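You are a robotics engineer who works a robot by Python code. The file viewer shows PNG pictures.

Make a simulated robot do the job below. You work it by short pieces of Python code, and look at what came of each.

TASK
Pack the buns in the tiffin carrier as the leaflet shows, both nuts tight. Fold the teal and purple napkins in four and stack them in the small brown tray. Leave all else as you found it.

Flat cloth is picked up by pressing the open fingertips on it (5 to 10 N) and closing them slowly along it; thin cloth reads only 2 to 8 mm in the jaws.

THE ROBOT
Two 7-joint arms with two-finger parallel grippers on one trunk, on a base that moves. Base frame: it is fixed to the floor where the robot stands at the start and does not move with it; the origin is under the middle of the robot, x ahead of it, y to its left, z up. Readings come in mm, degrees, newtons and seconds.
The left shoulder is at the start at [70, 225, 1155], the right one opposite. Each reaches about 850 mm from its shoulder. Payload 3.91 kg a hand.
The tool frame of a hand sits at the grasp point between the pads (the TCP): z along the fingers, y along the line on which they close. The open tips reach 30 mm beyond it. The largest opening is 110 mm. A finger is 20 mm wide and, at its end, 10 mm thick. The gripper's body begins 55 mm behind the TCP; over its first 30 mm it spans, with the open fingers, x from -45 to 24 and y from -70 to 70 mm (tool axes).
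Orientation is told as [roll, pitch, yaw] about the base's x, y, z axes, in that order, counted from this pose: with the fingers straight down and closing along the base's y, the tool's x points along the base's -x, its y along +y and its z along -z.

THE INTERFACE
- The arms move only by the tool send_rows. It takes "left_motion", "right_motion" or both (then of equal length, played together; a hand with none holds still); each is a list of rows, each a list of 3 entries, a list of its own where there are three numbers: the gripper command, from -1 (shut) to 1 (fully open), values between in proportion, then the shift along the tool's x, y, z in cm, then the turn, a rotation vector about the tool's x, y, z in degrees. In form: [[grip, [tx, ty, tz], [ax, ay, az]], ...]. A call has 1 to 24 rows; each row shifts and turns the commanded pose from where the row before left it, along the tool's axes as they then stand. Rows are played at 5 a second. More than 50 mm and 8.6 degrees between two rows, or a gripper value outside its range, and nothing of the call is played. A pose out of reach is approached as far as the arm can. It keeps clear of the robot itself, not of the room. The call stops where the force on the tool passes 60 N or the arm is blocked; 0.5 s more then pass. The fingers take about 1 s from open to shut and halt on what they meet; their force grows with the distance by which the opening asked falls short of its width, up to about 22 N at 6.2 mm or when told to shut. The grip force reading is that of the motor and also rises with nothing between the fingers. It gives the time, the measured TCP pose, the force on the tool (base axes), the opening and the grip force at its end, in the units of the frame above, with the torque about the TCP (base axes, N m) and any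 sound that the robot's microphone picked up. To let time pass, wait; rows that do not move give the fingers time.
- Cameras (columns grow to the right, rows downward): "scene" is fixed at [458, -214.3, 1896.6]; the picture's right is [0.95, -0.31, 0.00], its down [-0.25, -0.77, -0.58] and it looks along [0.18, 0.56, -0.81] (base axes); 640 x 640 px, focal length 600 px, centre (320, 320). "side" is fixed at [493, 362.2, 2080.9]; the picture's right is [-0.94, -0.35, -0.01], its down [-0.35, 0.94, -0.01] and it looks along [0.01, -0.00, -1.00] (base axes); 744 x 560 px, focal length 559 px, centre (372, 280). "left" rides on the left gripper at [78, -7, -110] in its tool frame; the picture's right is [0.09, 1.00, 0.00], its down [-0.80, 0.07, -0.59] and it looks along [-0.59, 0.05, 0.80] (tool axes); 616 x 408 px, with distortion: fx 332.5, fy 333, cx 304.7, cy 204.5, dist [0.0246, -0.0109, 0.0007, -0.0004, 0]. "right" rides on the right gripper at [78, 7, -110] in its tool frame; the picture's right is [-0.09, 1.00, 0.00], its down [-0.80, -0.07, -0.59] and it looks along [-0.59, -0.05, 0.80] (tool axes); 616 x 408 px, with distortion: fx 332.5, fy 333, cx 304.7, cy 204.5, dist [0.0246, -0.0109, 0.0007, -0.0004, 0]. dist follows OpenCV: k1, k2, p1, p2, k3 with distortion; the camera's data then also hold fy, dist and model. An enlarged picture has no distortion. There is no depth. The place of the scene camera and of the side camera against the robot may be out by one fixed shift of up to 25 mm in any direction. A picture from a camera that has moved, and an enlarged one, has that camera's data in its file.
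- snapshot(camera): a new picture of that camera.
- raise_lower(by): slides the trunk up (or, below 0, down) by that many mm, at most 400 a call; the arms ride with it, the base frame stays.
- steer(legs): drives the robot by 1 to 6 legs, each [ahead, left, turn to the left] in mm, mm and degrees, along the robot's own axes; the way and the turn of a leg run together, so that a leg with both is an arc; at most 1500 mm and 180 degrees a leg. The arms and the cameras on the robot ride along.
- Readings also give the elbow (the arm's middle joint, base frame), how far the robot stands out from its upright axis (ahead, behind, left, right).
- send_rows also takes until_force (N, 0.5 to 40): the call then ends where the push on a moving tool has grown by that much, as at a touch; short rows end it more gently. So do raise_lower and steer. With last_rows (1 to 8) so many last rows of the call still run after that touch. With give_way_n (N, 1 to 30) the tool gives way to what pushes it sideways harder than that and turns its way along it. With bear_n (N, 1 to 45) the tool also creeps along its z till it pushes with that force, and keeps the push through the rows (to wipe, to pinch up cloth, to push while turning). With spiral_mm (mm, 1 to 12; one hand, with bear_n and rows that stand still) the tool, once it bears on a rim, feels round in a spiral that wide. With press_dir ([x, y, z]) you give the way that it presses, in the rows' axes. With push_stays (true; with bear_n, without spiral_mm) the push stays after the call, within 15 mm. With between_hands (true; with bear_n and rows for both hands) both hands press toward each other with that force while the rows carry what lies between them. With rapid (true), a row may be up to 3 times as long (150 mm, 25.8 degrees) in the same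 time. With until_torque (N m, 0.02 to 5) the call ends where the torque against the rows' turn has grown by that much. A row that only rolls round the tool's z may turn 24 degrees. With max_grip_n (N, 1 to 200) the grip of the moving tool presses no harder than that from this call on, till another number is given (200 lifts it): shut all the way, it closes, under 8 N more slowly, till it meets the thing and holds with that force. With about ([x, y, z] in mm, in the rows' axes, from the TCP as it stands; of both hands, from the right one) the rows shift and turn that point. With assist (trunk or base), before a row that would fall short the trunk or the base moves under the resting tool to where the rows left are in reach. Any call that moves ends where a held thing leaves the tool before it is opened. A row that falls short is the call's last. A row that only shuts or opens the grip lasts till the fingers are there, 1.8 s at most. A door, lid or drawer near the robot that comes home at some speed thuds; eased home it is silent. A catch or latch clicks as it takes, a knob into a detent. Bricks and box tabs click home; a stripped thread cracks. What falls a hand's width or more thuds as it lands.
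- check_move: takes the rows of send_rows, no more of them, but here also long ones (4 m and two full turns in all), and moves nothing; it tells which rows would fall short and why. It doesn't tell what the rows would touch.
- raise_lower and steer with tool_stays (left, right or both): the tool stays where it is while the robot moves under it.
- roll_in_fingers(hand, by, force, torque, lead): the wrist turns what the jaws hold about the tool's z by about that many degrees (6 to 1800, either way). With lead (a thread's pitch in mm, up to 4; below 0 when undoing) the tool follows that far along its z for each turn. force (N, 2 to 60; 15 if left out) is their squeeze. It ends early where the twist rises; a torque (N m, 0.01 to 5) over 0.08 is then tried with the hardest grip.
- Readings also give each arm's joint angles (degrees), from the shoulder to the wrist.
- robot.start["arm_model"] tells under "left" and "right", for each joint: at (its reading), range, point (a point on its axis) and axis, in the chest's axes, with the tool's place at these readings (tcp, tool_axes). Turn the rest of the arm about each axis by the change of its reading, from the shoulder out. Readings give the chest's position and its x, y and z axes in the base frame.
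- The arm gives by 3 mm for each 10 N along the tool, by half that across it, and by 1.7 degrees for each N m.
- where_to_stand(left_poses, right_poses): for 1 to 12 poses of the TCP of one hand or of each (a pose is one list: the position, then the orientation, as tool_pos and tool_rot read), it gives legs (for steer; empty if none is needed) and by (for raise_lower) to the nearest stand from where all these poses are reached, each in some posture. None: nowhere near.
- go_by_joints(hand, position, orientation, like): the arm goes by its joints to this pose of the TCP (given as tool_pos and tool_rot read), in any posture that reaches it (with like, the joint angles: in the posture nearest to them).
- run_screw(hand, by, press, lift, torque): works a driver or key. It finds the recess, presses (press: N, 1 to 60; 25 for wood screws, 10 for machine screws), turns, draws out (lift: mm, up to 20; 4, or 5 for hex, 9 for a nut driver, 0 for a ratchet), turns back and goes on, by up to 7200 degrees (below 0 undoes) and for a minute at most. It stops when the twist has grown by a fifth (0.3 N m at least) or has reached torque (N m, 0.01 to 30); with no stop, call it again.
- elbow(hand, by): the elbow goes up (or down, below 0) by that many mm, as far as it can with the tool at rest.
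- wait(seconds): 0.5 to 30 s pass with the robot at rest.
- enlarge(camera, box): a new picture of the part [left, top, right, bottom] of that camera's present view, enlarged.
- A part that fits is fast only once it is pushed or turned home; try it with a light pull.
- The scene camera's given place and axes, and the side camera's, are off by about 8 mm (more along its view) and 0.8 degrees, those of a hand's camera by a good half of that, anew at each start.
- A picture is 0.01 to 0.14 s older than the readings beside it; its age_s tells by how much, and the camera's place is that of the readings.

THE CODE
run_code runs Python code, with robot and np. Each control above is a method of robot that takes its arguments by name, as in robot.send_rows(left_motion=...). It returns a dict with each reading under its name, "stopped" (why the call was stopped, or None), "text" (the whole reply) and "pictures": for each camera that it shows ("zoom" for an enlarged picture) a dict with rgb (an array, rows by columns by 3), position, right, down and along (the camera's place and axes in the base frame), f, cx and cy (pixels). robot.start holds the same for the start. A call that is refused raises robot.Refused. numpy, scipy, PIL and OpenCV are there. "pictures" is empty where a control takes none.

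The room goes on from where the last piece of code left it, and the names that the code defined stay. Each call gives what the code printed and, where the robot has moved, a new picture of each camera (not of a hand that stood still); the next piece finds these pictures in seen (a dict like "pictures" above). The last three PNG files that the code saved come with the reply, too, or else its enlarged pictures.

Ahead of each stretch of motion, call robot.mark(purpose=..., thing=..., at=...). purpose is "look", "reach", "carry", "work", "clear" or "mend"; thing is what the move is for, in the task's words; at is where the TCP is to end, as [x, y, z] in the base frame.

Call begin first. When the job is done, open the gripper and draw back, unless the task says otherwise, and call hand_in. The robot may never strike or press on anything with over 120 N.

Request:
begin()

```text
The code runs in /workdir/runs/start0.
t: 0.0
left_tool_pos: [337.8, 471.4, 1054.8]
left_tool_rot: [-0.1, 0.1, 0.0]
left_ft_force: [0.0, 0.0, 0.0]
left_ft_torque: [0.0, 0.0, 0.0]
left_width: 110.1
left_gripper_force: 0.0
left_joint angles: [16.4, 125.1, -10.8, 112.3, -83.9, 34.0, 105.7]
left_elbow: [41.0, 473.0, 1323.0]
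right_tool_pos: [440.4, 53.2, 1065.7]
right_tool_rot: [-0.1, 0.1, 0.0]
right_ft_force: [0.0, 0.0, 0.0]
right_ft_torque: [0.0, 0.0, 0.0]
right_width: 110.1
right_gripper_force: 0.0
right_joint angles: [145.2, -2.4, -123.5, 92.7, -50.1, 53.4, -172.2]
right_elbow: [250.0, -196.0, 1394.0]
trunk travel left (down, up): [-650.0, 290.0]
robot x, y, heading: [-2.9, -4.7, 0.2]
stands out: [490.0, 260.0, 550.0, 290.0]
chest position: [3.5, 2.6, 1154.9]
chest axes: [[1.0, 0.0, -0.003], [0.0, 1.0, -0.0023], [0.003, 0.0023, 1.0]]
at 0 s; pictures: scene, right, left, side
```

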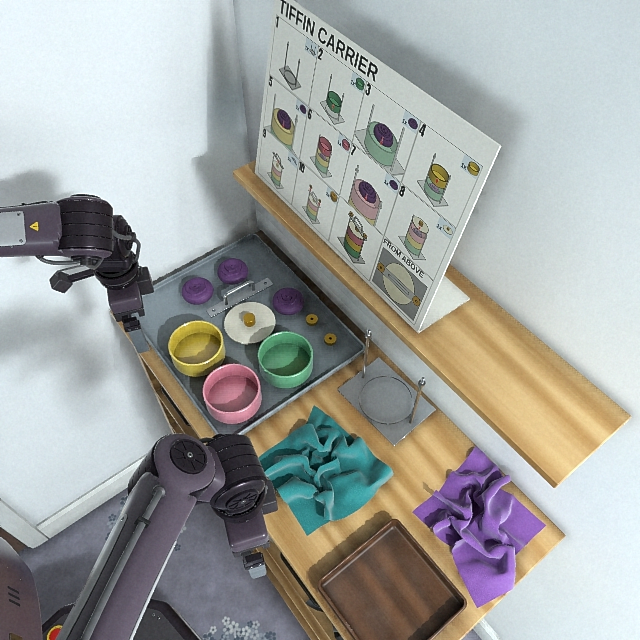

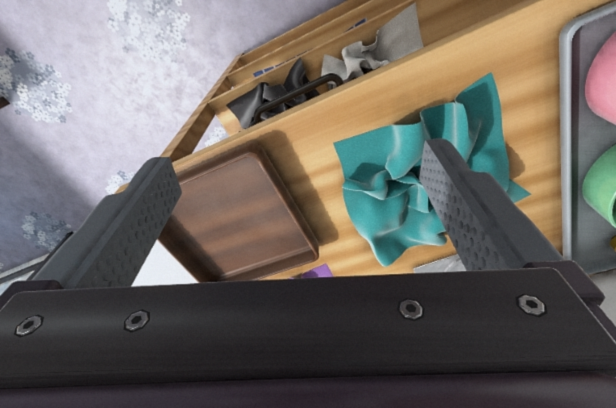

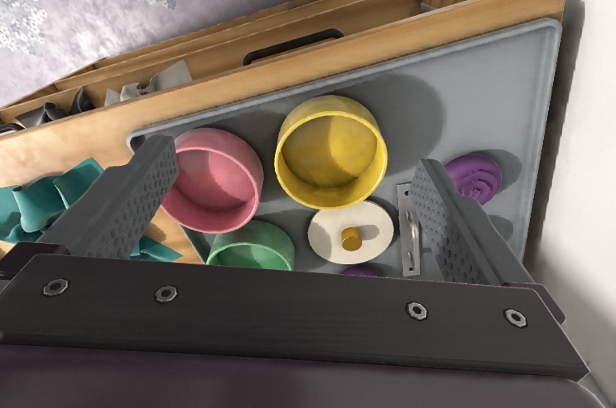

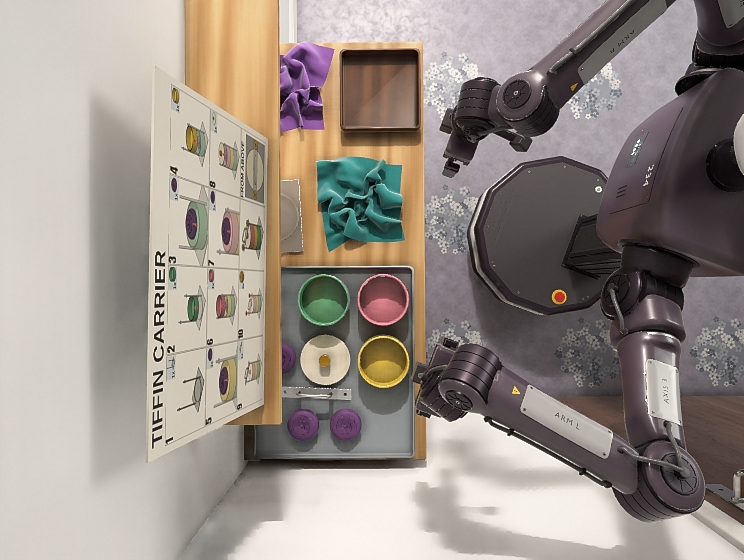

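```python
from PIL import Image
import cv2, json
print(robot.start.keys())
for k,v in robot.start['pictures'].items():
    print(k,{a:b for a,b in v.items() if a!='rgb'})
print(robot.start['arm_model'])
def save(p,name):
    Image.fromarray(p['rgb'] if isinstance(p,dict) else p).save(name)
r=robot.enlarge(camera='scene',box=[245,0,505,260]); z=r['pictures']['zoom']; print(z['rgb'].shape, {a:b for a,b in z.items() if a!='rgb'}); save(z,'a.png')
r=robot.enlarge(camera='scene',box=[245,100,485,340]); save(r['pictures']['zoom'],'b.png')
r=robot.enlarge(camera='side',box=[130,60,290,470]); save(r['pictures']['zoom'],'c.png')
```

```text
dict_keys(['stopped', 'text', 't', 'left_tool_pos', 'left_tool_rot', 'left_ft_force', 'left_ft_torque', 'left_width', 'left_gripper_force', 'left_joint angles', 'left_elbow', 'right_tool_pos', 'right_tool_rot', 'right_ft_force', 'right_ft_torque', 'right_width', 'right_gripper_force', 'right_joint angles', 'right_elbow', 'trunk travel left (down, up)', 'robot x, y, heading', 'stands out', 'chest position', 'chest axes', 'pictures', 'arm_model'])
scene {'position': array([ 458. , -214.3, 1896.6]), 'right': array([ 0.9517, -0.3071,  0.    ]), 'down': array([-0.2494, -0.7728, -0.5836]), 'along': array([ 0.1792,  0.5554, -0.8121]), 'f': 599.8, 'cx': 320.0, 'cy': 320.0, 'age_s': 0.044}
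right {'position': array([ 362.1,   59.8, 1175. ]), 'right': array([ 0.0893,  0.996 , -0.0016]), 'down': array([ 0.8023, -0.071 ,  0.5926]), 'along': array([ 0.5902, -0.0542, -0.8054]), 'f': 332.5, 'cx': 304.7, 'cy': 204.5, 'fy': 333.0, 'dist': array([ 0.0246, -0.0109,  0.0007, -0.0004,  0.    ]), 'model': 'radial', 'age_s': 0.019}
left {'position': array([ 259.5,  465.3, 1164.8]), 'right': array([-0.0865,  0.9962, -0.0013]), 'down': array([0.8026, 0.0704, 0.5924]), 'along': array([ 0.5902,  0.0503, -0.8057]), 'f': 332.5, 'cx': 304.7, 'cy': 204.5, 'fy': 333.0, 'dist': array([ 0.0246, -0.0109,  0.0007, -0.0004,  0.    ]), 'model': 'radial', 'age_s': 0.024}
side {'position': array([ 493. ,  362.2, 2080.9]), 'right': array([-0.9358, -0.3523, -0.0112]), 'down': array([-0.3523,  0.9359, -0.0059]), 'along': array([ 0.0126, -0.0016, -0.9999]), 'f': 558.7, 'cx': 372.0, 'cy': 280.0, 'age_s': 0.046}
{'left': {'at': [16.44, 125.06, -10.77, 112.3, -83.85, 33.95, 105.69], 'range': [[-66.0, 170.0], [-23.0, 147.0], [-147.0, 147.0], [2.0, 144.0], [-84.0, 84.0], [-115.0, 115.0], [-172.0, 172.0]], 'point': [[66.5, 152.4, 0.7], [66.5, 222.4, 0.9], [51.8, 295.9, 50.6], [37.0, 469.7, 169.3], [318.9, 425.5, 156.3], [330.5, 466.0, 94.3], [330.8, 466.2, 39.3]], 'axis': [[0.0, -1.0, -0.0023], [0.9582, -0.0006, 0.286], [0.1643, -0.8173, -0.5523], [0.051, 0.5662, -0.8227], [-0.2218, -0.7968, -0.5621], [-0.9627, 0.2706, -0.0036], [-0.0047, -0.0031, 1.0]], 'slides': [False, False, False, False, False, False, False], 'tcp': [331.4, 466.6, -95.7], 'tool_axes': [[-1.0, 0.0002, -0.0047], [0.0002, 1.0, 0.0031], [0.0047, 0.0031, -1.0]]}, 'right': {'at': [145.24, -2.36, -123.49, 92.69, -50.09, 53.4, -172.17], 'range': [[-66.0, 170.0], [-23.0, 147.0], [-147.0, 147.0], [2.0, 144.0], [-84.0, 84.0], [-115.0, 115.0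], [-172.0, 172.0]], 'point': [[66.5, -157.6, 0.0], [66.5, -227.6, -0.1], [117.6, -224.1, 73.9], [245.4, -199.1, 239.9], [373.3, 39.4, 148.3], [433.2, 47.7, 103.9], [433.4, 47.9, 48.9]], 'axis': [[0.0, -1.0, -0.0023], [0.8233, 0.0013, -0.5676], [0.5672, 0.0394, 0.8227], [-0.6995, 0.5503, 0.4559], [0.5869, 0.0785, 0.8058], [-0.1362, 0.9907, 0.0027], [0.0047, 0.0034, -1.0]], 'slides': [False, False, False, False, False, False, False], 'tcp': [434.1, 48.4, -86.1], 'tool_axes': [[-1.0, 0.0, -0.0047], [0.0, 1.0, 0.0034], [0.0047, 0.0034, -1.0]]}}
(640, 640, 3) {'position': array([ 458. , -214.3, 1896.6]), 'right': array([ 0.9517, -0.3071,  0.    ]), 'down': array([-0.2494, -0.7728, -0.5836]), 'along': array([ 0.1792,  0.5554, -0.8121]), 'f': 1476.4, 'cx': 184.6, 'cy': 787.7, 'age_s': 0.044}
at 0 s; pictures: a.png, b.png, c.png
```

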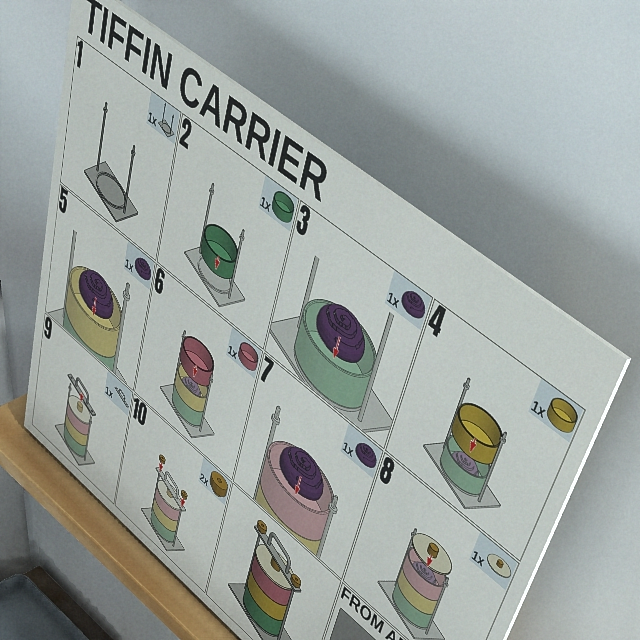

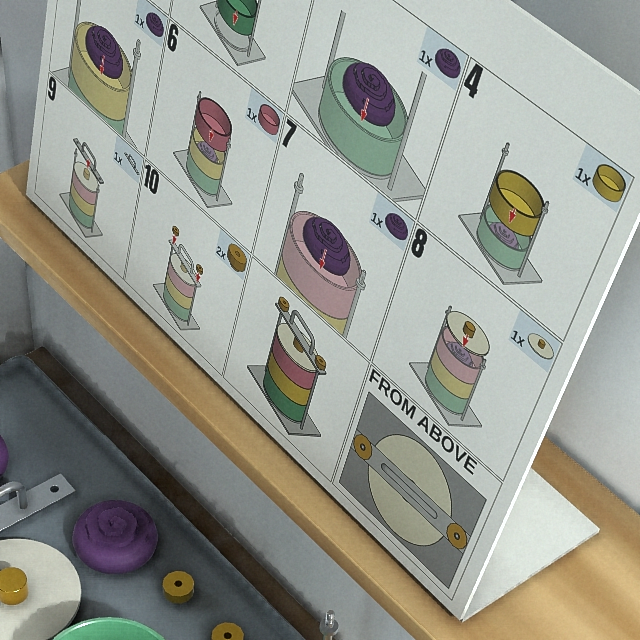

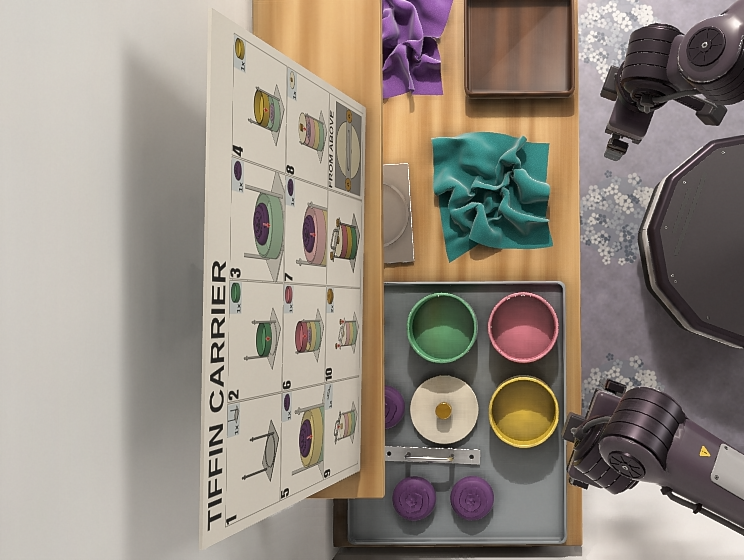

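```python
def zoom(cam,box,name=None):
    p=robot.enlarge(camera=cam,box=box)['pictures']['zoom']
    if name: save(p,name)
    return p
zoom('scene',[255,135,365,245],'a.png')
zoom('scene',[330,190,440,320],'b.png')
zoom('scene',[262,10,372,140],'c.png')
```

```text
at 0 s; pictures: a.png, b.png, c.png
```

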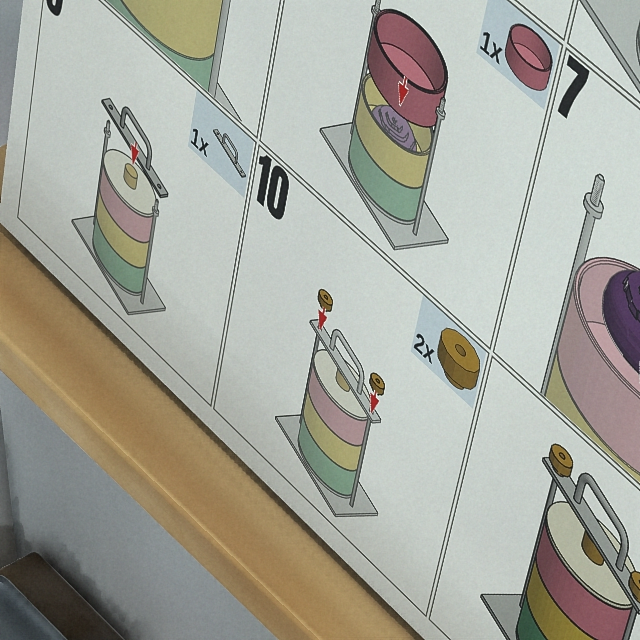

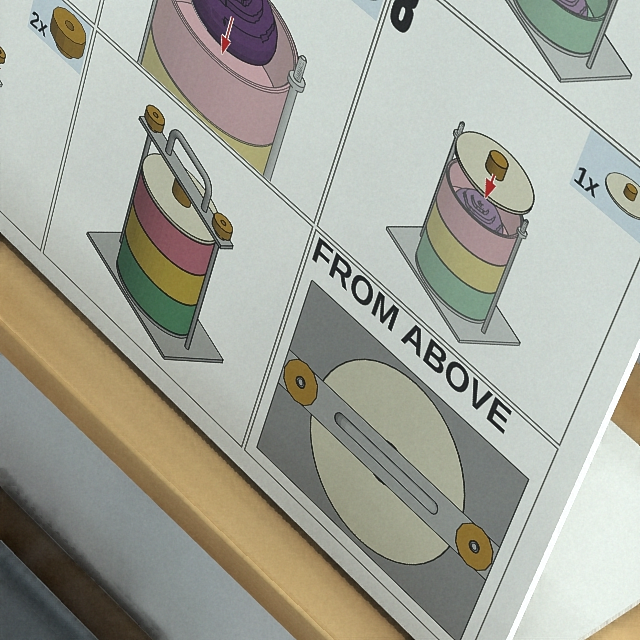

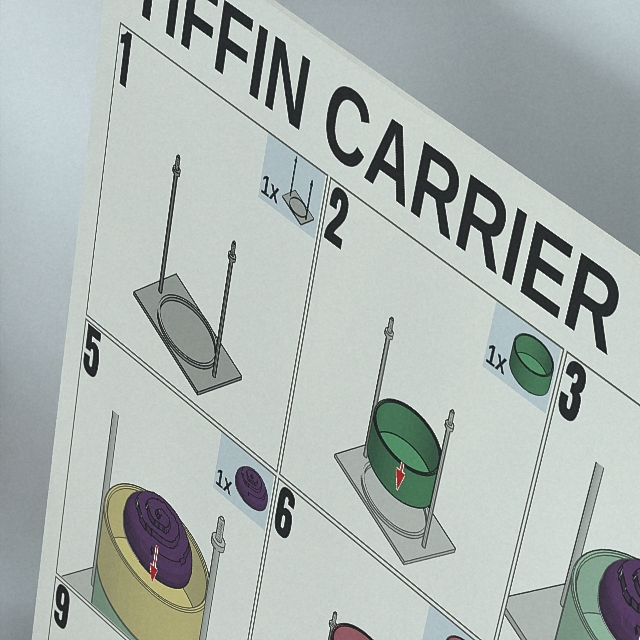

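```python
zoom('scene',[160,235,360,435],'a.png')
zoom('scene',[325,320,455,450],'b.png')
zoom('side',[250,255,440,470],'c.png')
```

```text
at 0 s; pictures: a.png, b.png, c.png
```

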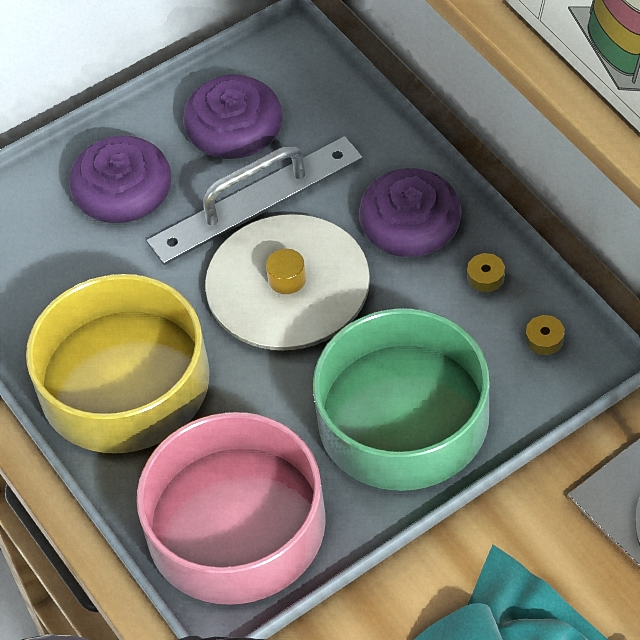

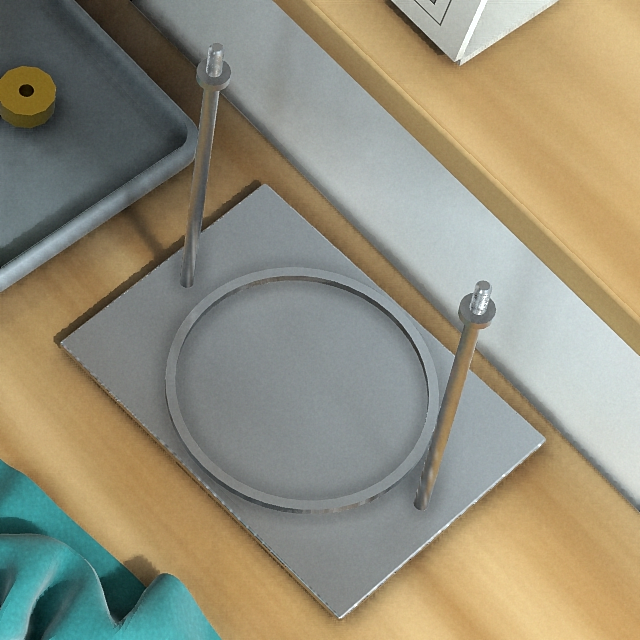

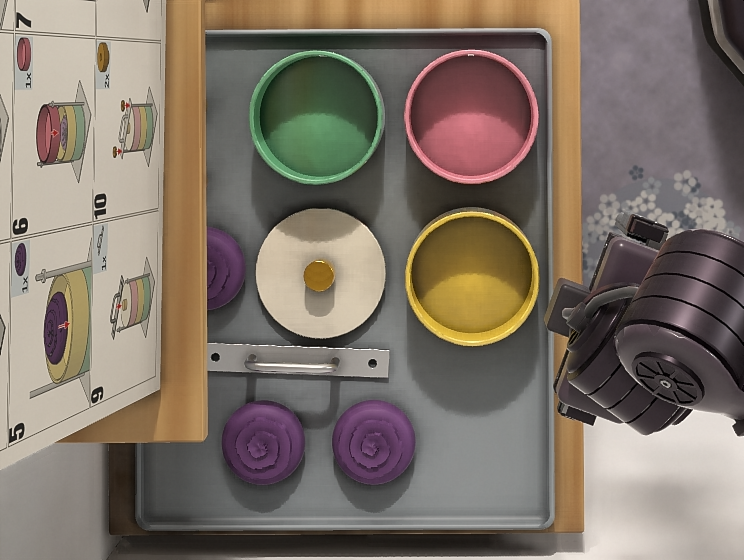

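```python
def ray(p,u,v):
    fy=p.get('fy',p['f'])
    if 'dist' in p and p.get('dist') is not None:
        K=np.array([[p['f'],0,p['cx']],[0,fy,p['cy']],[0,0,1.]])
        x,y=cv2.undistortPoints(np.array([[[u,v]]],float),K,np.array(p['dist'],float))[0,0]
    else:
        x=(u-p['cx'])/p['f']; y=(v-p['cy'])/fy
    d=np.array(p['along'])+x*np.array(p['right'])+y*np.array(p['down'])
    return np.array(p['position'],float), d/np.linalg.norm(d)
def onz(p,u,v,z):
    o,d=ray(p,u,v); return o+d*(z-o[2])/d[2]
def tri(*obs):
    A=np.zeros((3,3));b=np.zeros(3); rs=[]
    for p,u,v in obs:
        o,d=ray(p,u,v); M=np.eye(3)-np.outer(d,d); A+=M;b+=M@o; rs.append((o,M))
    X=np.linalg.solve(A,b)
    return X,[round(float(np.linalg.norm(M@(X-o))),1) for o,M in rs]
def proj(p,X):
    X=np.atleast_2d(np.array(X,float))-p['position']
    c=np.stack([X@p['right'],X@p['down'],X@p['along']],1)
    fy=p.get('fy',p['f'])
    if p.get('dist') is not None:
        K=np.array([[p['f'],0,p['cx']],[0,fy,p['cy']],[0,0,1.]])
        return cv2.projectPoints(c,np.zeros(3),np.zeros(3),K,np.array(p['dist'],float))[0][:,0]
    return np.stack([p['cx']+p['f']*c[:,0]/c[:,2],p['cy']+fy*c[:,1]/c[:,2]],1)
np.set_printoptions(precision=1,suppress=True,linewidth=150)
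A=zoom('scene',[160,235,360,435]); B=zoom('scene',[325,320,455,450]); C=zoom('side',[250,255,440,470])
S0=robot.start['pictures']
for n,a,c in [('knob',(285,265),(319,275.5)),('hole near',(172,242),(372.5,363.5)),('hole far',(337,155),(215.5,357)),('bun1',(118,158),(374,446)),('bun2',(232,98),(261,446)),
   ('green rim',(401,382),(316,117)),('pink rim',(229,490),(471,118)),('yel rim',(114,347),(472,279))]:
    print(n,*tri((A,*a),(C,*c)))
print('plate corner',tri((B,60,345),(S0['side'],302,252)))
print('plate corner',tri((B,340,617),(S0['side'],300,179)))
print('table corner',tri((S0['scene'],110,312),(S0['side'],426,459)))
print('shelf corner',tri((S0['scene'],233,172),(S0['side'],280,423)))
print('teal corner',tri((S0['scene'],308,536),(S0['side'],402,165)))
print('teal corner',tri((S0['scene'],315,405),(S0['side'],328,251)))
print('knob L',tri((A,285,265),(C,319,275.5),(S0['left'],351,241)))
print('knob L',tri((C,319,275.5),(S0['left'],351,241)),tri((A,285,265),(S0['left'],351,241)))
```

```text
knob [545.4 566.2 833.3] [1.3, 1.3]
hole near [475.9 624.6 813.6] [1.6, 1.6]
hole far [606.7 668.9 809. ] [2.0, 2.0]
bun1 [452.6 682.1 848. ] [3.6, 3.6]
bun2 [542.2 718.3 840.5] [3.4, 3.4]
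green rim [593.3 438.8 852.4] [0.4, 0.4]
pink rim [470.3 393.4 855.9] [0.2, 0.2]
yel rim [422.5 519.8 856. ] [0.8, 0.8]
plate corner (array([681.5, 356.7, 794.9]), [1.5, 1.5])
plate corner (array([744.4, 201.8, 804.7]), [0.5, 0.5])
table corner (array([252.4, 697.6, 807.4]), [1.5, 1.5])
shelf corner (array([ 564.4,  627. , 1185.7]), [2.9, 2.9])
teal corner (array([535.5,  89.3, 800.6]), [2.1, 2.1])
teal corner (array([625.4, 333.6, 803.2]), [1.3, 1.3])
knob L (array([545. , 556.7, 846.9]), [0.7, 7.4, 7.0])
knob L (array([544.3, 556.7, 848.1]), [7.2, 7.2]) (array([544.1, 550.8, 850.6]), [2.4, 2.4])
at 0 s; pictures: 011_zoom.png, 012_zoom.png, 013_zoom.png
```

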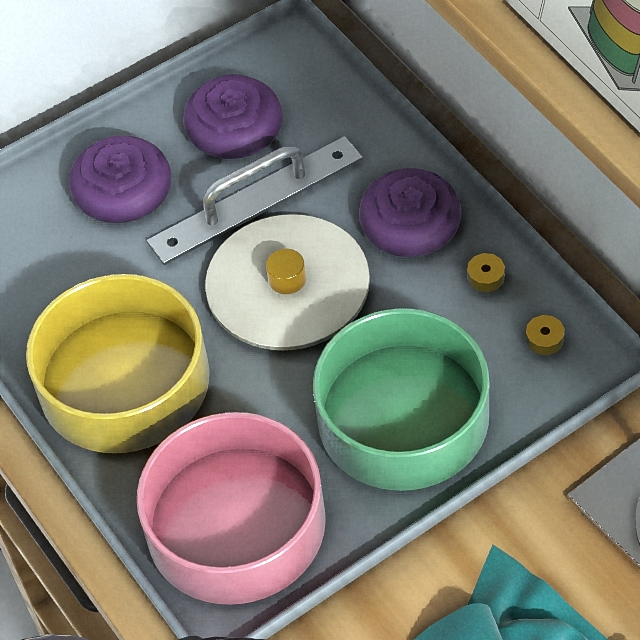

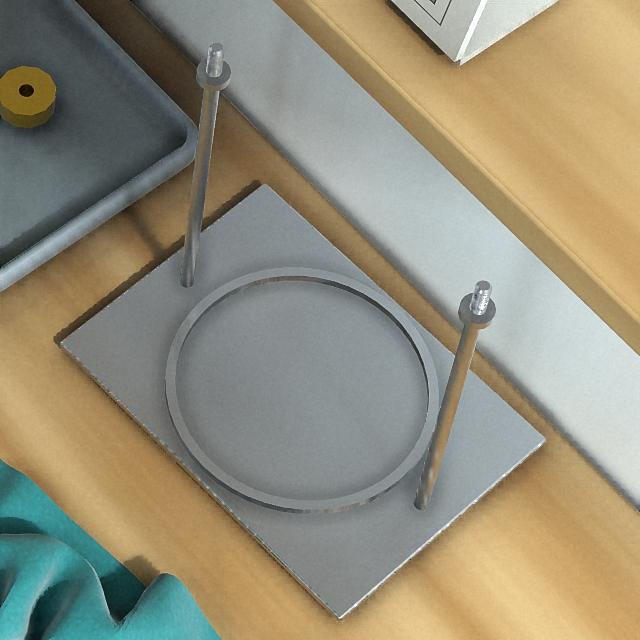

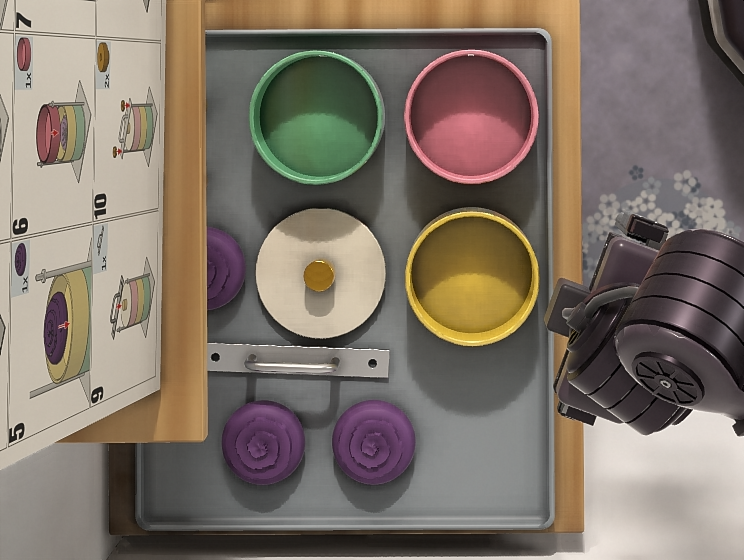

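```python
L1=zoom('left',[150,70,510,310],'a.png'); R1=zoom('right',[140,40,560,300],'b.png'); C2=zoom('side',[265,30,445,270],'c.png')
print({a:b for a,b in L1.items() if a!='rgb'}, L1['rgb'].shape)
```

```text
{'position': array([ 259.5,  465.3, 1164.8]), 'right': array([-0.1,  1. , -0. ]), 'down': array([0.8, 0.1, 0.6]), 'along': array([ 0.6,  0.1, -0.8]), 'f': 571.5, 'cx': 265.0, 'cy': 230.1, 'age_s': 0.024} (411, 616, 3)
at 0 s; pictures: a.png, b.png, c.png
```

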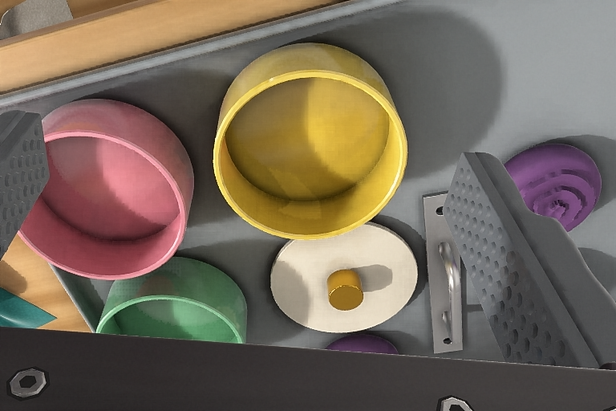

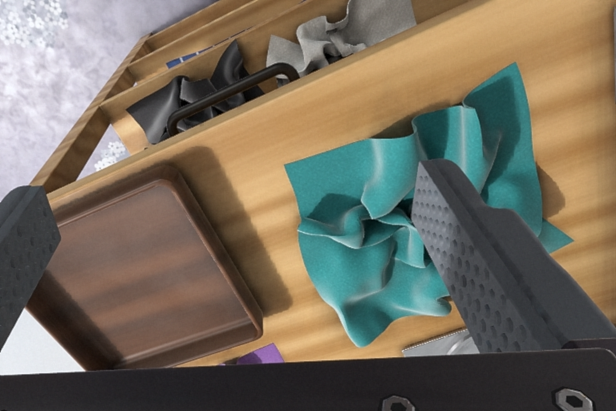

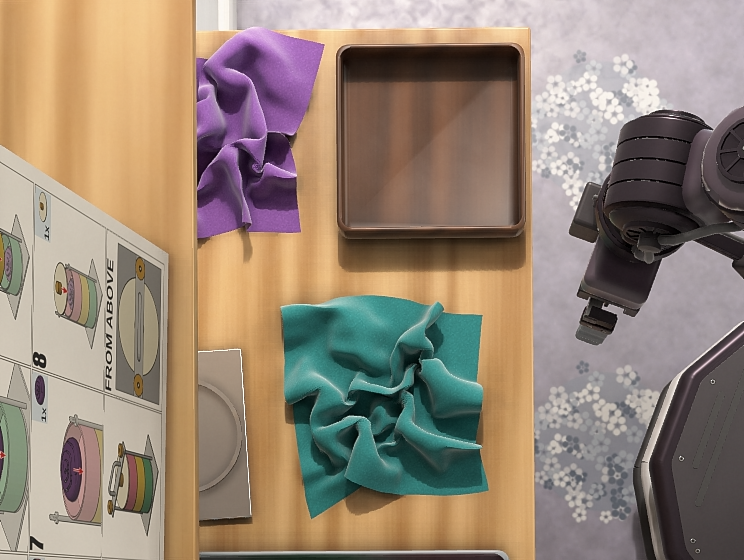

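```python
D=zoom('scene',[240,385,410,555],'a.png'); E=zoom('scene',[400,435,580,615],'b.png'); F=zoom('scene',[295,470,475,640],'c.png')
```

```text
at 0 s; pictures: a.png, b.png, c.png
```

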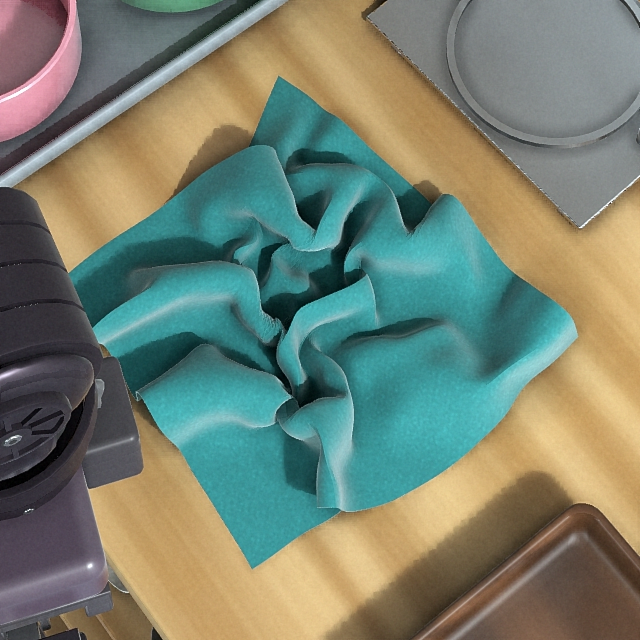

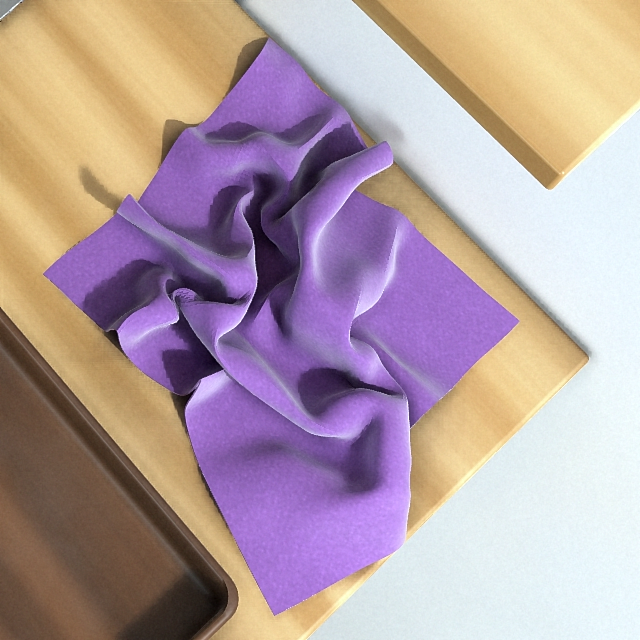

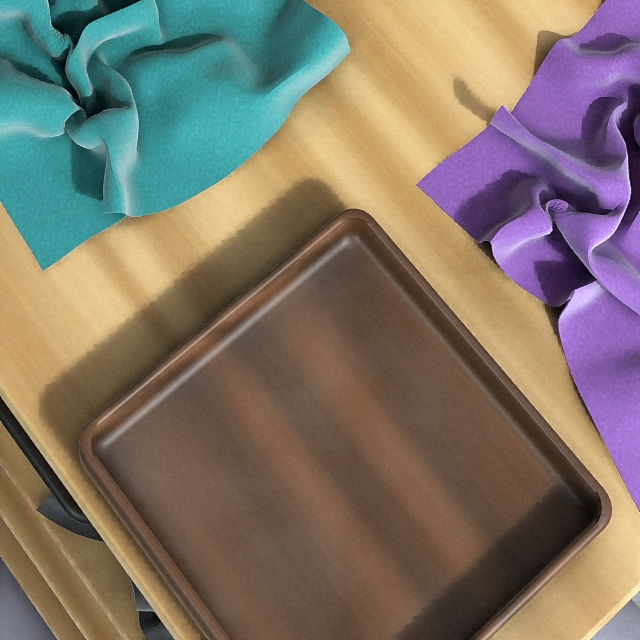

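```python
from scipy.spatial.transform import Rotation as Rot
from scipy.optimize import least_squares
for p,n in [(A,'scene'),(B,'scene'),(D,'scene'),(E,'scene'),(F,'scene'),(C,'side'),(C2,'side'),(L1,'left'),(R1,'right')]: p['cam']=n
for n in S0: S0[n]['cam']=n
CAL={n:np.zeros(6) for n in ['scene','side','left','right']}
def cal(p,c=None):
    c=CAL[p['cam']] if c is None else c
    M=np.stack([p['right'],p['down'],p['along']],1).astype(float)
    U,_,Vt=np.linalg.svd(M); M=U@Vt
    q=dict(p); q['position']=np.array(p['position'])+M@c[:3]
    M2=M@Rot.from_rotvec(np.radians(c[3:])).as_matrix()
    q['right'],q['down'],q['along']=M2.T
    return q
OBS={
'knob':[(A,285,265),(C,319,275.5),(L1,346,297)],
'holeN':[(A,172,242),(C,372.5,363.5),(L1,439.5,210)],
'holeF':[(A,337,155),(C,215.5,357),(L1,447,341)],
't1':[(D,252,568),(C2,482,315),(R1,284,164)],
't2':[(D,279,76),(C2,311,519),(R1,573,240),(L1,57,317)],
't3':[(C2,488,490),(R1,516,62)],
'p1':[(E,43,273),(C2,301,232),(R1,274,343)],
'p2':[(E,274,615),(C2,325,44)],
'pl1':[(B,340,617),(C2,241,349),(R1,402,350)],
'pl2':[(B,60,345),(C2,251,517)],
'bun1':[(A,118,158),(C,374,446),(L1,559,210)],
}
def bundle(OBS,extra=None,verbose=True):
    names=list(OBS); cams=list(CAL)
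    X0=[tri(*[(cal(p),u,v) for p,u,v in OBS[n]])[0] for n in names]
    sig={'scene':[10,10,12,.6,.6,.6],'side':[10,10,12,.6,.6,.6],'left':[3,3,4,.35,.35,.35],'right':[3,3,4,.35,.35,.35]}
    def f(x):
        cs={c:x[6*i:6*i+6] for i,c in enumerate(cams)}; P=x[24:].reshape(-1,3); r=[]
        for c in cams: r+=list(cs[c]/np.array(sig[c]))
        for n,X in zip(names,P):
            for p,u,v in OBS[n]:
                r+=list((proj(cal(p,cs[p['cam']]),X)[0]-[u,v])/p.get('sig',1.2))
        if extra: r+=list(extra(dict(zip(names,P)),cs))
        return np.array(r)
    s=least_squares(f,np.concatenate([CAL[c] for c in cams]+X0),loss='soft_l1',f_scale=2)
    for i,c in enumerate(cams): CAL[c]=s.x[6*i:6*i+6]
    P=dict(zip(names,s.x[24:].reshape(-1,3)))
    if verbose:
        for c in cams: print(c,np.round(CAL[c],2).tolist())
        for n in names: print(n,P[n],[np.round(proj(cal(p),P[n])[0]-[u,v],1).tolist() for p,u,v in OBS[n]])
    return P
def ex(P,cs):
    z=[P[n][2] for n in ['t1','t2','t3','p1','p2']]
    return list((np.array(z)-np.mean(z))/1.0)+[(P['holeN'][2]-P['holeF'][2])/.3,(P['pl1'][2]-P['pl2'][2])/.3]
P=bundle(OBS,ex)
```

```text
scene [-1.03, 2.37, -11.91, 0.13, -0.1, -0.25]
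side [2.22, -2.77, -1.33, 0.42, 0.36, 0.71]
left [-0.68, 2.32, 0.09, -0.25, -0.09, 0.06]
right [1.21, -2.49, 0.84, 0.28, 0.25, -0.41]
knob [540.  546.3 863.1] [[0.2, -0.7], [0.2, -0.1], [-0.4, -0.5]]
holeN [472.3 602.8 843.6] [[0.9, -0.2], [0.9, -1.2], [1.3, -0.2]]
holeF [599.9 643.5 843.6] [[0.3, -0.1], [0.5, -0.9], [1.0, 0.0]]
t1 [527.3  79.1 828.4] [[0.1, 0.1], [0.5, 0.3], [0.2, 0.4]]
t2 [615.8 320.5 828.4] [[0.3, 0.1], [-0.2, 0.3], [0.4, -0.6], [-0.5, 0.2]]
t3 [464.6 236.5 828.6] [[0.2, 0.7], [-0.4, 0.2]]
p1 [719.8  62.7 828.5] [[-0.2, -0.2], [-0.2, -0.2], [-0.5, -0.2]]
p2 [ 760.1 -116.5  828.5] [[-0.0, 0.1], [-0.1, 0.1]]
pl1 [735.4 189.9 832.7] [[-0.1, 0.4], [-1.0, 0.1], [0.5, -0.3]]
pl2 [670.  337.3 832.6] [[-0.1, -0.4], [0.4, -0.7]]
bun1 [449.1 664.4 870.6] [[-1.7, 0.8], [-1.3, 2.0], [-1.4, 0.7]]
at 0 s; pictures: none, as the robot has not moved
```

```python
ZT=828.
sd=cal(S0['side']); sc=cal(S0['scene'])
e1=onz(cal(C2),531,29,ZT); e2=onz(cal(C),583,531,ZT)
print(e1,e2,np.linalg.norm(e2-e1))
vv=(e2-e1)/np.linalg.norm(e2-e1); TH=np.degrees(np.arctan2(-vv[0],vv[1])); print(TH)
UU=np.array([np.cos(np.radians(TH)),np.sin(np.radians(TH)),0]); VV=np.array([-UU[1],UU[0],0]); O=np.array([e1[0],e1[1],0])
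def W(u,v,z): return O+u*UU+v*VV+np.array([0,0,z])
def T(X): X=np.array(X,float); return np.array([(X-O)@UU,(X-O)@VV,X[2]])
def ortho(p,u0,u1,v0,v1,z,s=1.0,grid=50,name=None):
    # picture: up=+u (away from robot), left=+v
    p=cal(p)
    us=np.arange(u1,u0,-1/s); vs=np.arange(v1,v0,-1/s)
    V,U=np.meshgrid(vs,us)
    X=O+U[...,None]*UU+V[...,None]*VV+np.array([0,0,z])
    uv=proj(p,X.reshape(-1,3)).reshape(U.shape+(2,)).astype(np.float32)
    im=cv2.remap(p['rgb'],uv[...,0],uv[...,1],cv2.INTER_CUBIC)
    im=np.ascontiguousarray(im)
    if grid:
        ov=im.copy()
        for u in np.arange(np.ceil(u0/grid)*grid,u1,grid):
            y=int(round((u1-u)*s)); cv2.line(ov,(0,y),(im.shape[1],y),(255,255,255),1)
        for v in np.arange(np.ceil(v0/grid)*grid,v1,grid):
            x=int(round((v1-v)*s)); cv2.line(ov,(x,0),(x,im.shape[0]),(255,255,255),1)
        im=cv2.addWeighted(ov,.3,im,.7,0)
        for u in np.arange(np.ceil(u0/grid)*grid,u1,grid):
            cv2.putText(im,str(int(u)),(2,int((u1-u)*s)-2),0,.4,(255,0,0),1)
        for v in np.arange(np.ceil(v0/grid)*grid,v1,grid):
            cv2.putText(im,str(int(v)),(int((v1-v)*s)+2,12),0,.4,(255,0,0),1)
    if name: save(im,name)
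    return im
ortho(S0['scene'],-100,560,-80,1020,ZT,1.0,name='a.png'); ortho(S0['side'],-100,560,-80,1020,ZT,1.0,name='b.png')
for n in P: print(n,T(P[n]))
print('shelf',T(tri((sc,233,172),(sd,280,423))[0]))
print('robot',T([0,0,0]), 'Lsh',T([70,225,1155]),'Rsh',T([70,-225,1155]))
print('L',T(robot.start['left_tool_pos']),'R',T(robot.start['right_tool_pos']))
```

```text
[ 577.6 -198.1  828. ] [253.7 680.1 828. ] 936.0029595441131
20.241480810962194
knob [222.3 711.4 863.1]
holeN [178.3 787.8 843.6]
holeF [312.1 781.9 843.6]
t1 [ 48.7 277.5 828.4]
t2 [215.3 473.3 828.4]
t3 [ 44.3 446.8 828.6]
p1 [223.7 195.4 828.5]
p2 [199.4  13.3 828.5]
pl1 [282.2 309.4 832.7]
pl2 [272.  470.4 832.6]
bun1 [177.8 853.6 870.6]
shelf [ 262.   763.4 1205.7]
robot [-473.4  385.7    0. ] Lsh [-329.9  572.5 1155. ] Rsh [-485.6  150.3 1155. ]
L [   6.6  711.1 1054.8] R [ -41.8  283.2 1065.7]
at 0 s; pictures: a.png, b.png
```

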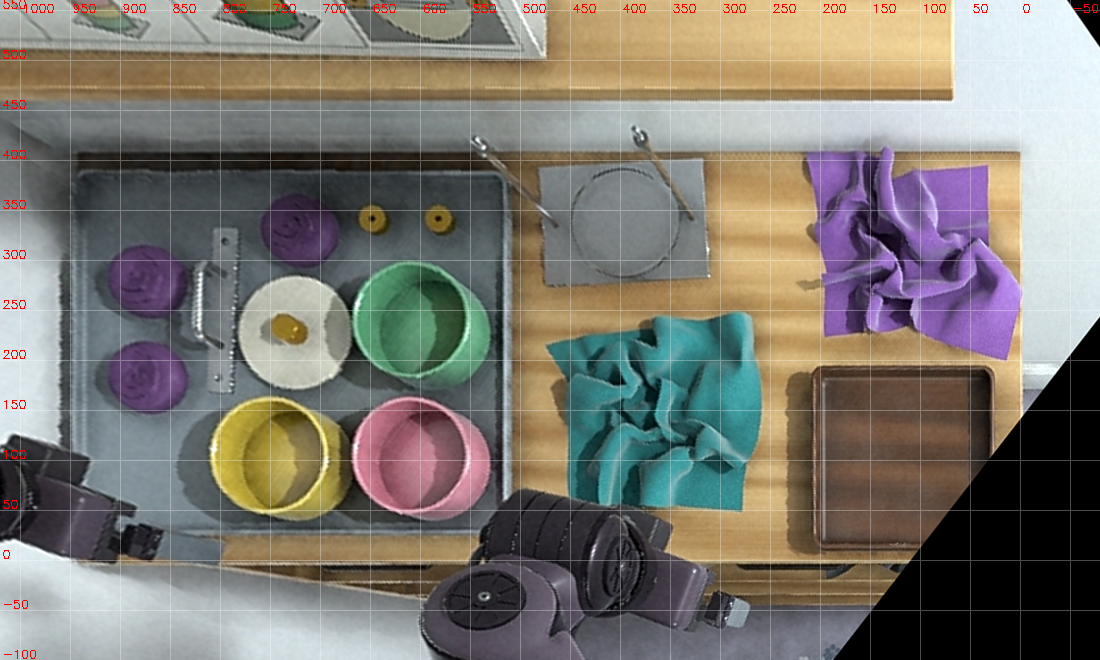

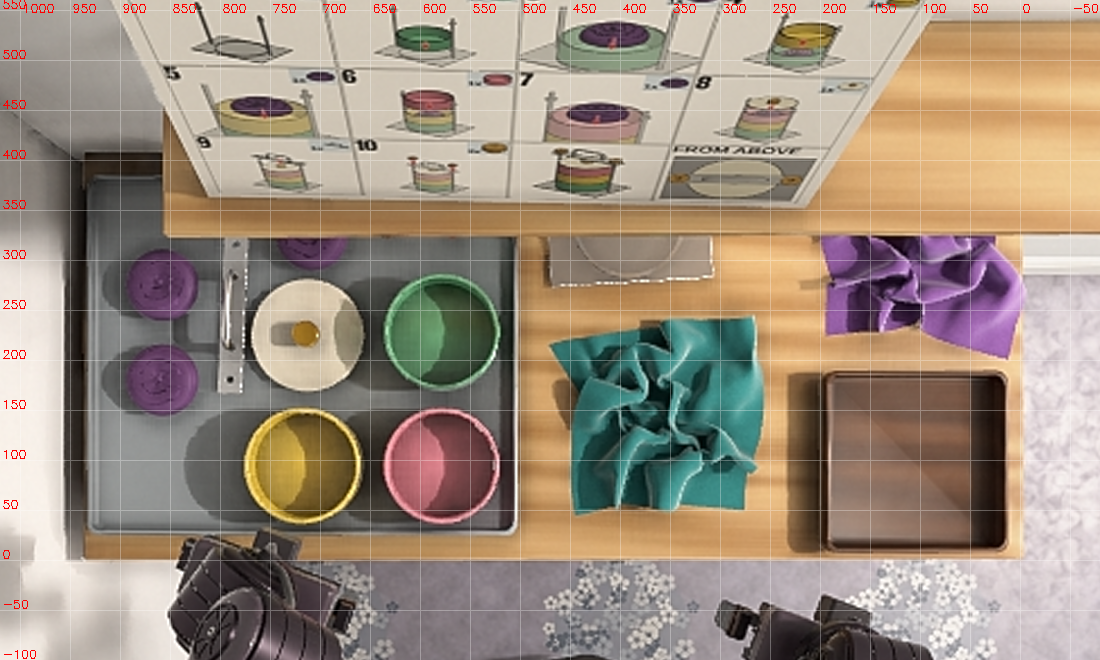

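```python
import time
def zc(cam,box,name=None):
    p=zoom(cam,box,name); p['cam']=cam; return p
for uv in [(620,397),(700,398),(560,396)]: print('floor/wall',T(onz(sd,*uv,0)))
for uv in [(40,545),(100,495),(135,470)]: print('floor/wall sc',T(onz(sc,*uv,0)))
for uv in [(297,5),(297,40)]: print('back wall',T(onz(sd,*uv,0)))
for z in (100,250): print('base front',[onz(sd,*uv,z) for uv in [(470,237),(490,190),(500,295)]])
G1=zc('scene',[10,170,170,330],'a.png'); G2=zc('scene',[130,420,290,580],'b.png'); G3=zc('scene',[222,150,282,210],'c.png')
b=cal(B)
for n,base,col,top in [('L',(188,283),(213,72),(216,46)),('R',(421,505),(477,307),(484,285))]:
    X=onz(b,*base,832.5); print(n,T(X))
    for uv in (col,top):
        o,d=ray(b,*uv); t=((X-o)[:2]@d[:2])/(d[:2]@d[:2]); print('   ',T(o+t*d))
print('plate',[T(onz(b,*uv,832.5)) for uv in [(60,345),(340,617),(546,440),(264,183)]])
print(robot.check_move(left_motion=[[1,[-20,0,10],[0,0,0]]])['text'])
```

```text
floor/wall [-794.8  963.8    0. ]
floor/wall [-1090.6   968.9     0. ]
floor/wall [-572.7  959.1    0. ]
floor/wall sc [-484.3  958.5    0. ]
floor/wall sc [-268.7  989.7    0. ]
floor/wall sc [-139.5  996.3    0. ]
back wall [ 398.2 -509.5    0. ]
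back wall [ 398.7 -377.4    0. ]
base front [array([235.1,  75.7, 100. ]), array([ 224.9, -105.8,  100. ]), array([ 65.6, 233.1, 100. ])]
base front [array([254.6,  97.1, 250. ]), array([245.1, -70.6, 250. ]), array([ 97.9, 242.6, 250. ])]
L [332.8 460.4 832.5]
    [332.9 460.3 988.8]
    [ 332.9  460.3 1005.9]
R [340.1 325.4 832.5]
    [340.3 325.  990.3]
    [ 340.5  324.8 1005.9]
plate [array([271.9, 470.2, 832.5]), array([282.5, 309.5, 832.5]), array([399.8, 315.6, 832.5]), array([390.6, 478.2, 832.5])]
every row is in reach
at 0 s; pictures: scene, side, a.png, b.png, c.png
```

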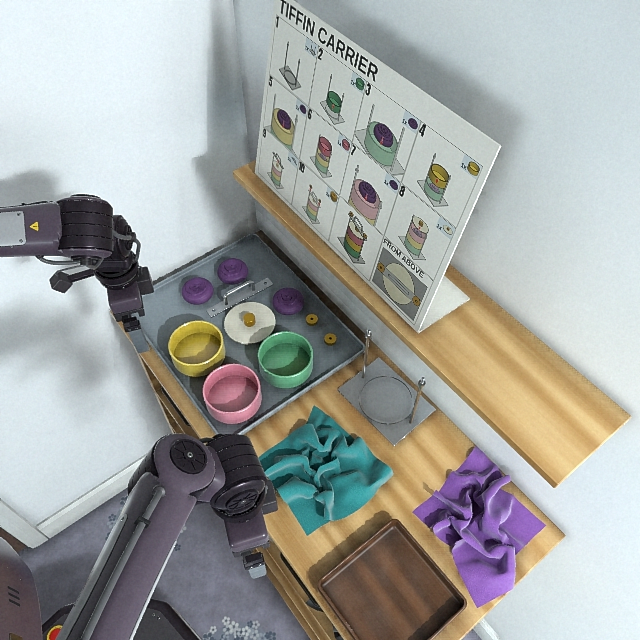

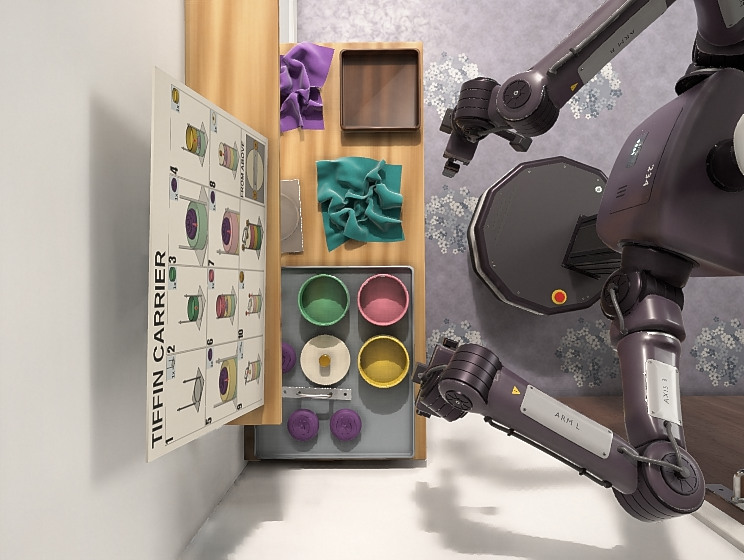

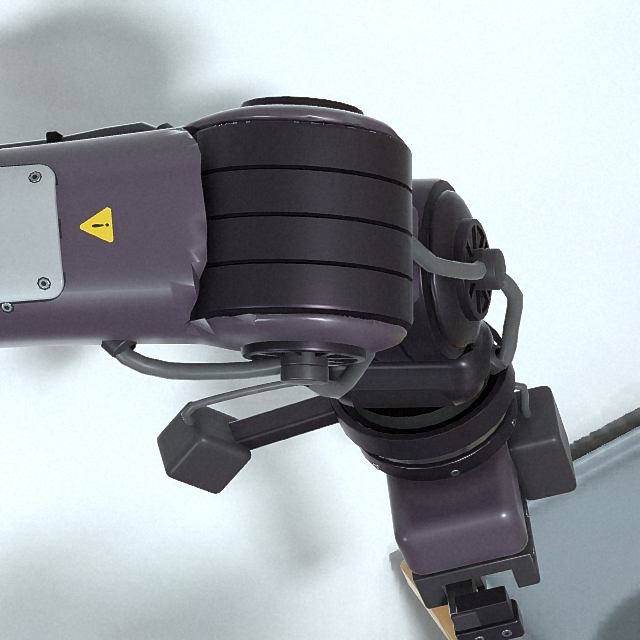

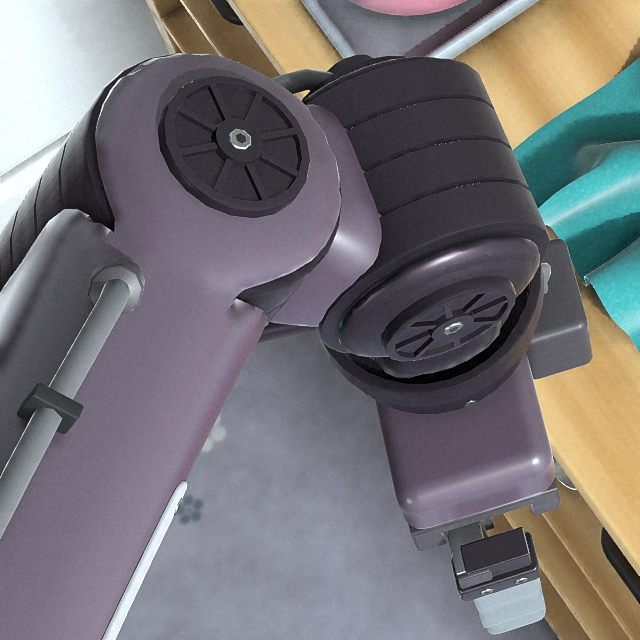

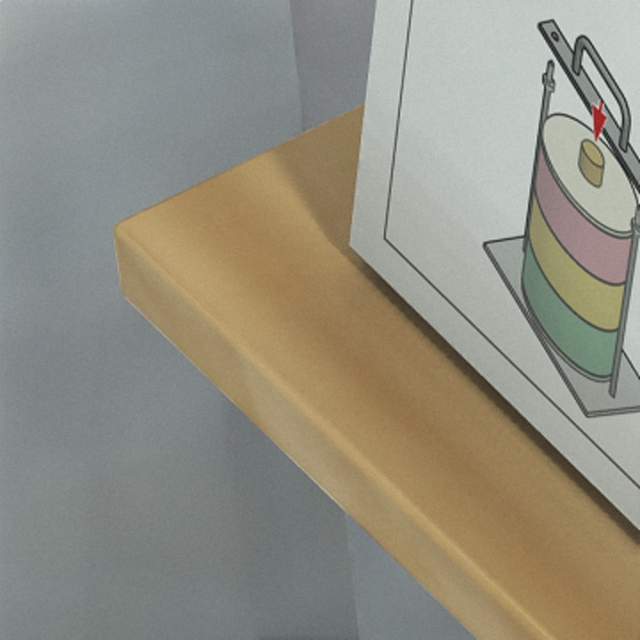

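```python
g=cal(G3)
zs=zc('side',[255,400,305,440],'a.png')
X,_=tri((g,116,230),(sd,280.5,424.5)); print(T(X),_)
o,d=ray(g,122,297); t=((X-o)[:2]@d[:2])/(d[:2]@d[:2]); print('underside',T(o+t*d))
AM=robot.start['arm_model']
for h in AM:
    for k in ('at','range','point','axis','tcp','tool_axes'): AM[h][k]=np.array(AM[h][k],float)
    AM[h]['axis']/=np.linalg.norm(AM[h]['axis'],axis=1)[:,None]
def rodr(a,t):
    K=np.array([[0,-a[2],a[1]],[a[2],0,-a[0]],[-a[1],a[0],0]]); return np.eye(3)+np.sin(t)*K+(1-np.cos(t))*K@K
def fk(h,q,ch):
    m=AM[h]; R=ch[1].copy(); t=ch[0].copy(); pts=[];axs=[]
    for i in range(7):
        p=R@m['point'][i]+t; a=R@m['axis'][i]; pts.append(p); axs.append(a)
        Ri=rodr(a,np.radians(q[i]-m['at'][i])); R=Ri@R; t=Ri@(t-p)+p
    return R@m['tcp']+t, R@m['tool_axes'].T, np.array(pts), np.array(axs)
R0=np.diag([-1.,1,-1])
def rpy2R(r): return Rot.from_euler('xyz',r,degrees=True).as_matrix()@R0
def R2rpy(R): return Rot.from_matrix(R@R0.T).as_euler('xyz',degrees=True)
RT=Rot.from_euler('z',TH,degrees=True).as_matrix()
def ori(yaw=0,tilt=0,side=0):
    # table axes. yaw about vertical; tilt>0: fingers point away from the camera's side (wrist leans to tool +x); side: lean about tool x
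    return RT@Rot.from_euler('z',yaw,degrees=True).as_matrix()@R0@Rot.from_euler('y',-tilt,degrees=True).as_matrix()@Rot.from_euler('x',side,degrees=True).as_matrix()
print(RT.T@ori(0,30))
ST=dict(robot.start)
def chest(s=None):
    s=s or ST; M=np.array(s['chest axes'],float).T; U,_,Vt=np.linalg.svd(M)
    return (np.array(s['chest position'],float),U@Vt)
def chest_at(u,v,z,head=0): return (W(u,v,z),Rot.from_euler('z',TH+head,degrees=True).as_matrix())
def ik(h,p,R,q0,ch,it=60,pref=0.0):
    q=np.array(q0,float); lo,hi=AM[h]['range'].T
    for k in range(it):
        x,Rx,pts,axs=fk(h,q,ch)
        e=np.concatenate([(p-x)/300,Rot.from_matrix(R@Rx.T).as_rotvec()])
        if np.linalg.norm(e)<1.5e-3: break
        J=np.vstack([np.cross(axs,x-pts).T/300,axs.T]); free=np.ones(7)
        n=np.linalg.norm(e); 
        if n>.4: e=e*.4/n
        for _ in range(3):
            Jf=J*free; dq=np.degrees(Jf.T@np.linalg.solve(Jf@Jf.T+1e-3*np.eye(6),e))
            bad=((q+dq>hi)&(q>hi-.5))|((q+dq<lo)&(q<lo+.5))
            if not bad.any(): break
            free[bad]=0
        q=np.clip(q+dq,lo,hi)
    x,Rx,_,_=fk(h,q,ch)
    return q,np.linalg.norm(p-x),np.degrees(Rot.from_matrix(R@Rx.T).magnitude())
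for h in AM: print(fk(h,AM[h]['at'],chest())[0],fk(h,np.zeros(7),chest())[2:])
```

```text
[ 262.1  765.6 1205. ] [1.0, 1.0]
underside [ 262.5  765.4 1191. ]
[[-0.9  0.   0.5]
 [ 0.   1.   0. ]
 [-0.5  0.  -0.9]]
[ 334.6  469.  1057.1] (array([[  70. ,  155. , 1155. ],
       [  70. ,  225. , 1155.1],
       [  70.1,  225. , 1065.2],
       [  90.1,  225. ,  855.1],
       [  70.2,  225. ,  570.2],
       [  70.2,  224.9,  495.2],
       [  70.2,  225. ,  440.2]]), array([[-0., -1.,  0.],
       [ 1.,  0.,  0.],
       [-0.,  0.,  1.],
       [ 0., -1.,  0.],
       [ 1.,  0.,  0.],
       [ 0., -1.,  0.],
       [-0., -0.,  1.]]))
[ 437.3   50.8 1067.4] (array([[  70. , -155. , 1155.1],
       [  70. , -225. , 1155. ],
       [  70. , -225. , 1065. ],
       [  90. , -225.1,  855. ],
       [  70. , -225. ,  570. ],
       [  70. , -225. ,  495. ],
       [  70.1, -225. ,  440. ]]), array([[-0., -1.,  0.],
       [-1., -0., -0.],
       [ 0.,  0., -1.],
       [ 0., -1., -0.],
       [-1., -0., -0.],
       [ 0., -1.,  0.],
       [-0., -0., -1.]]))
at 0 s; pictures: a.png
```

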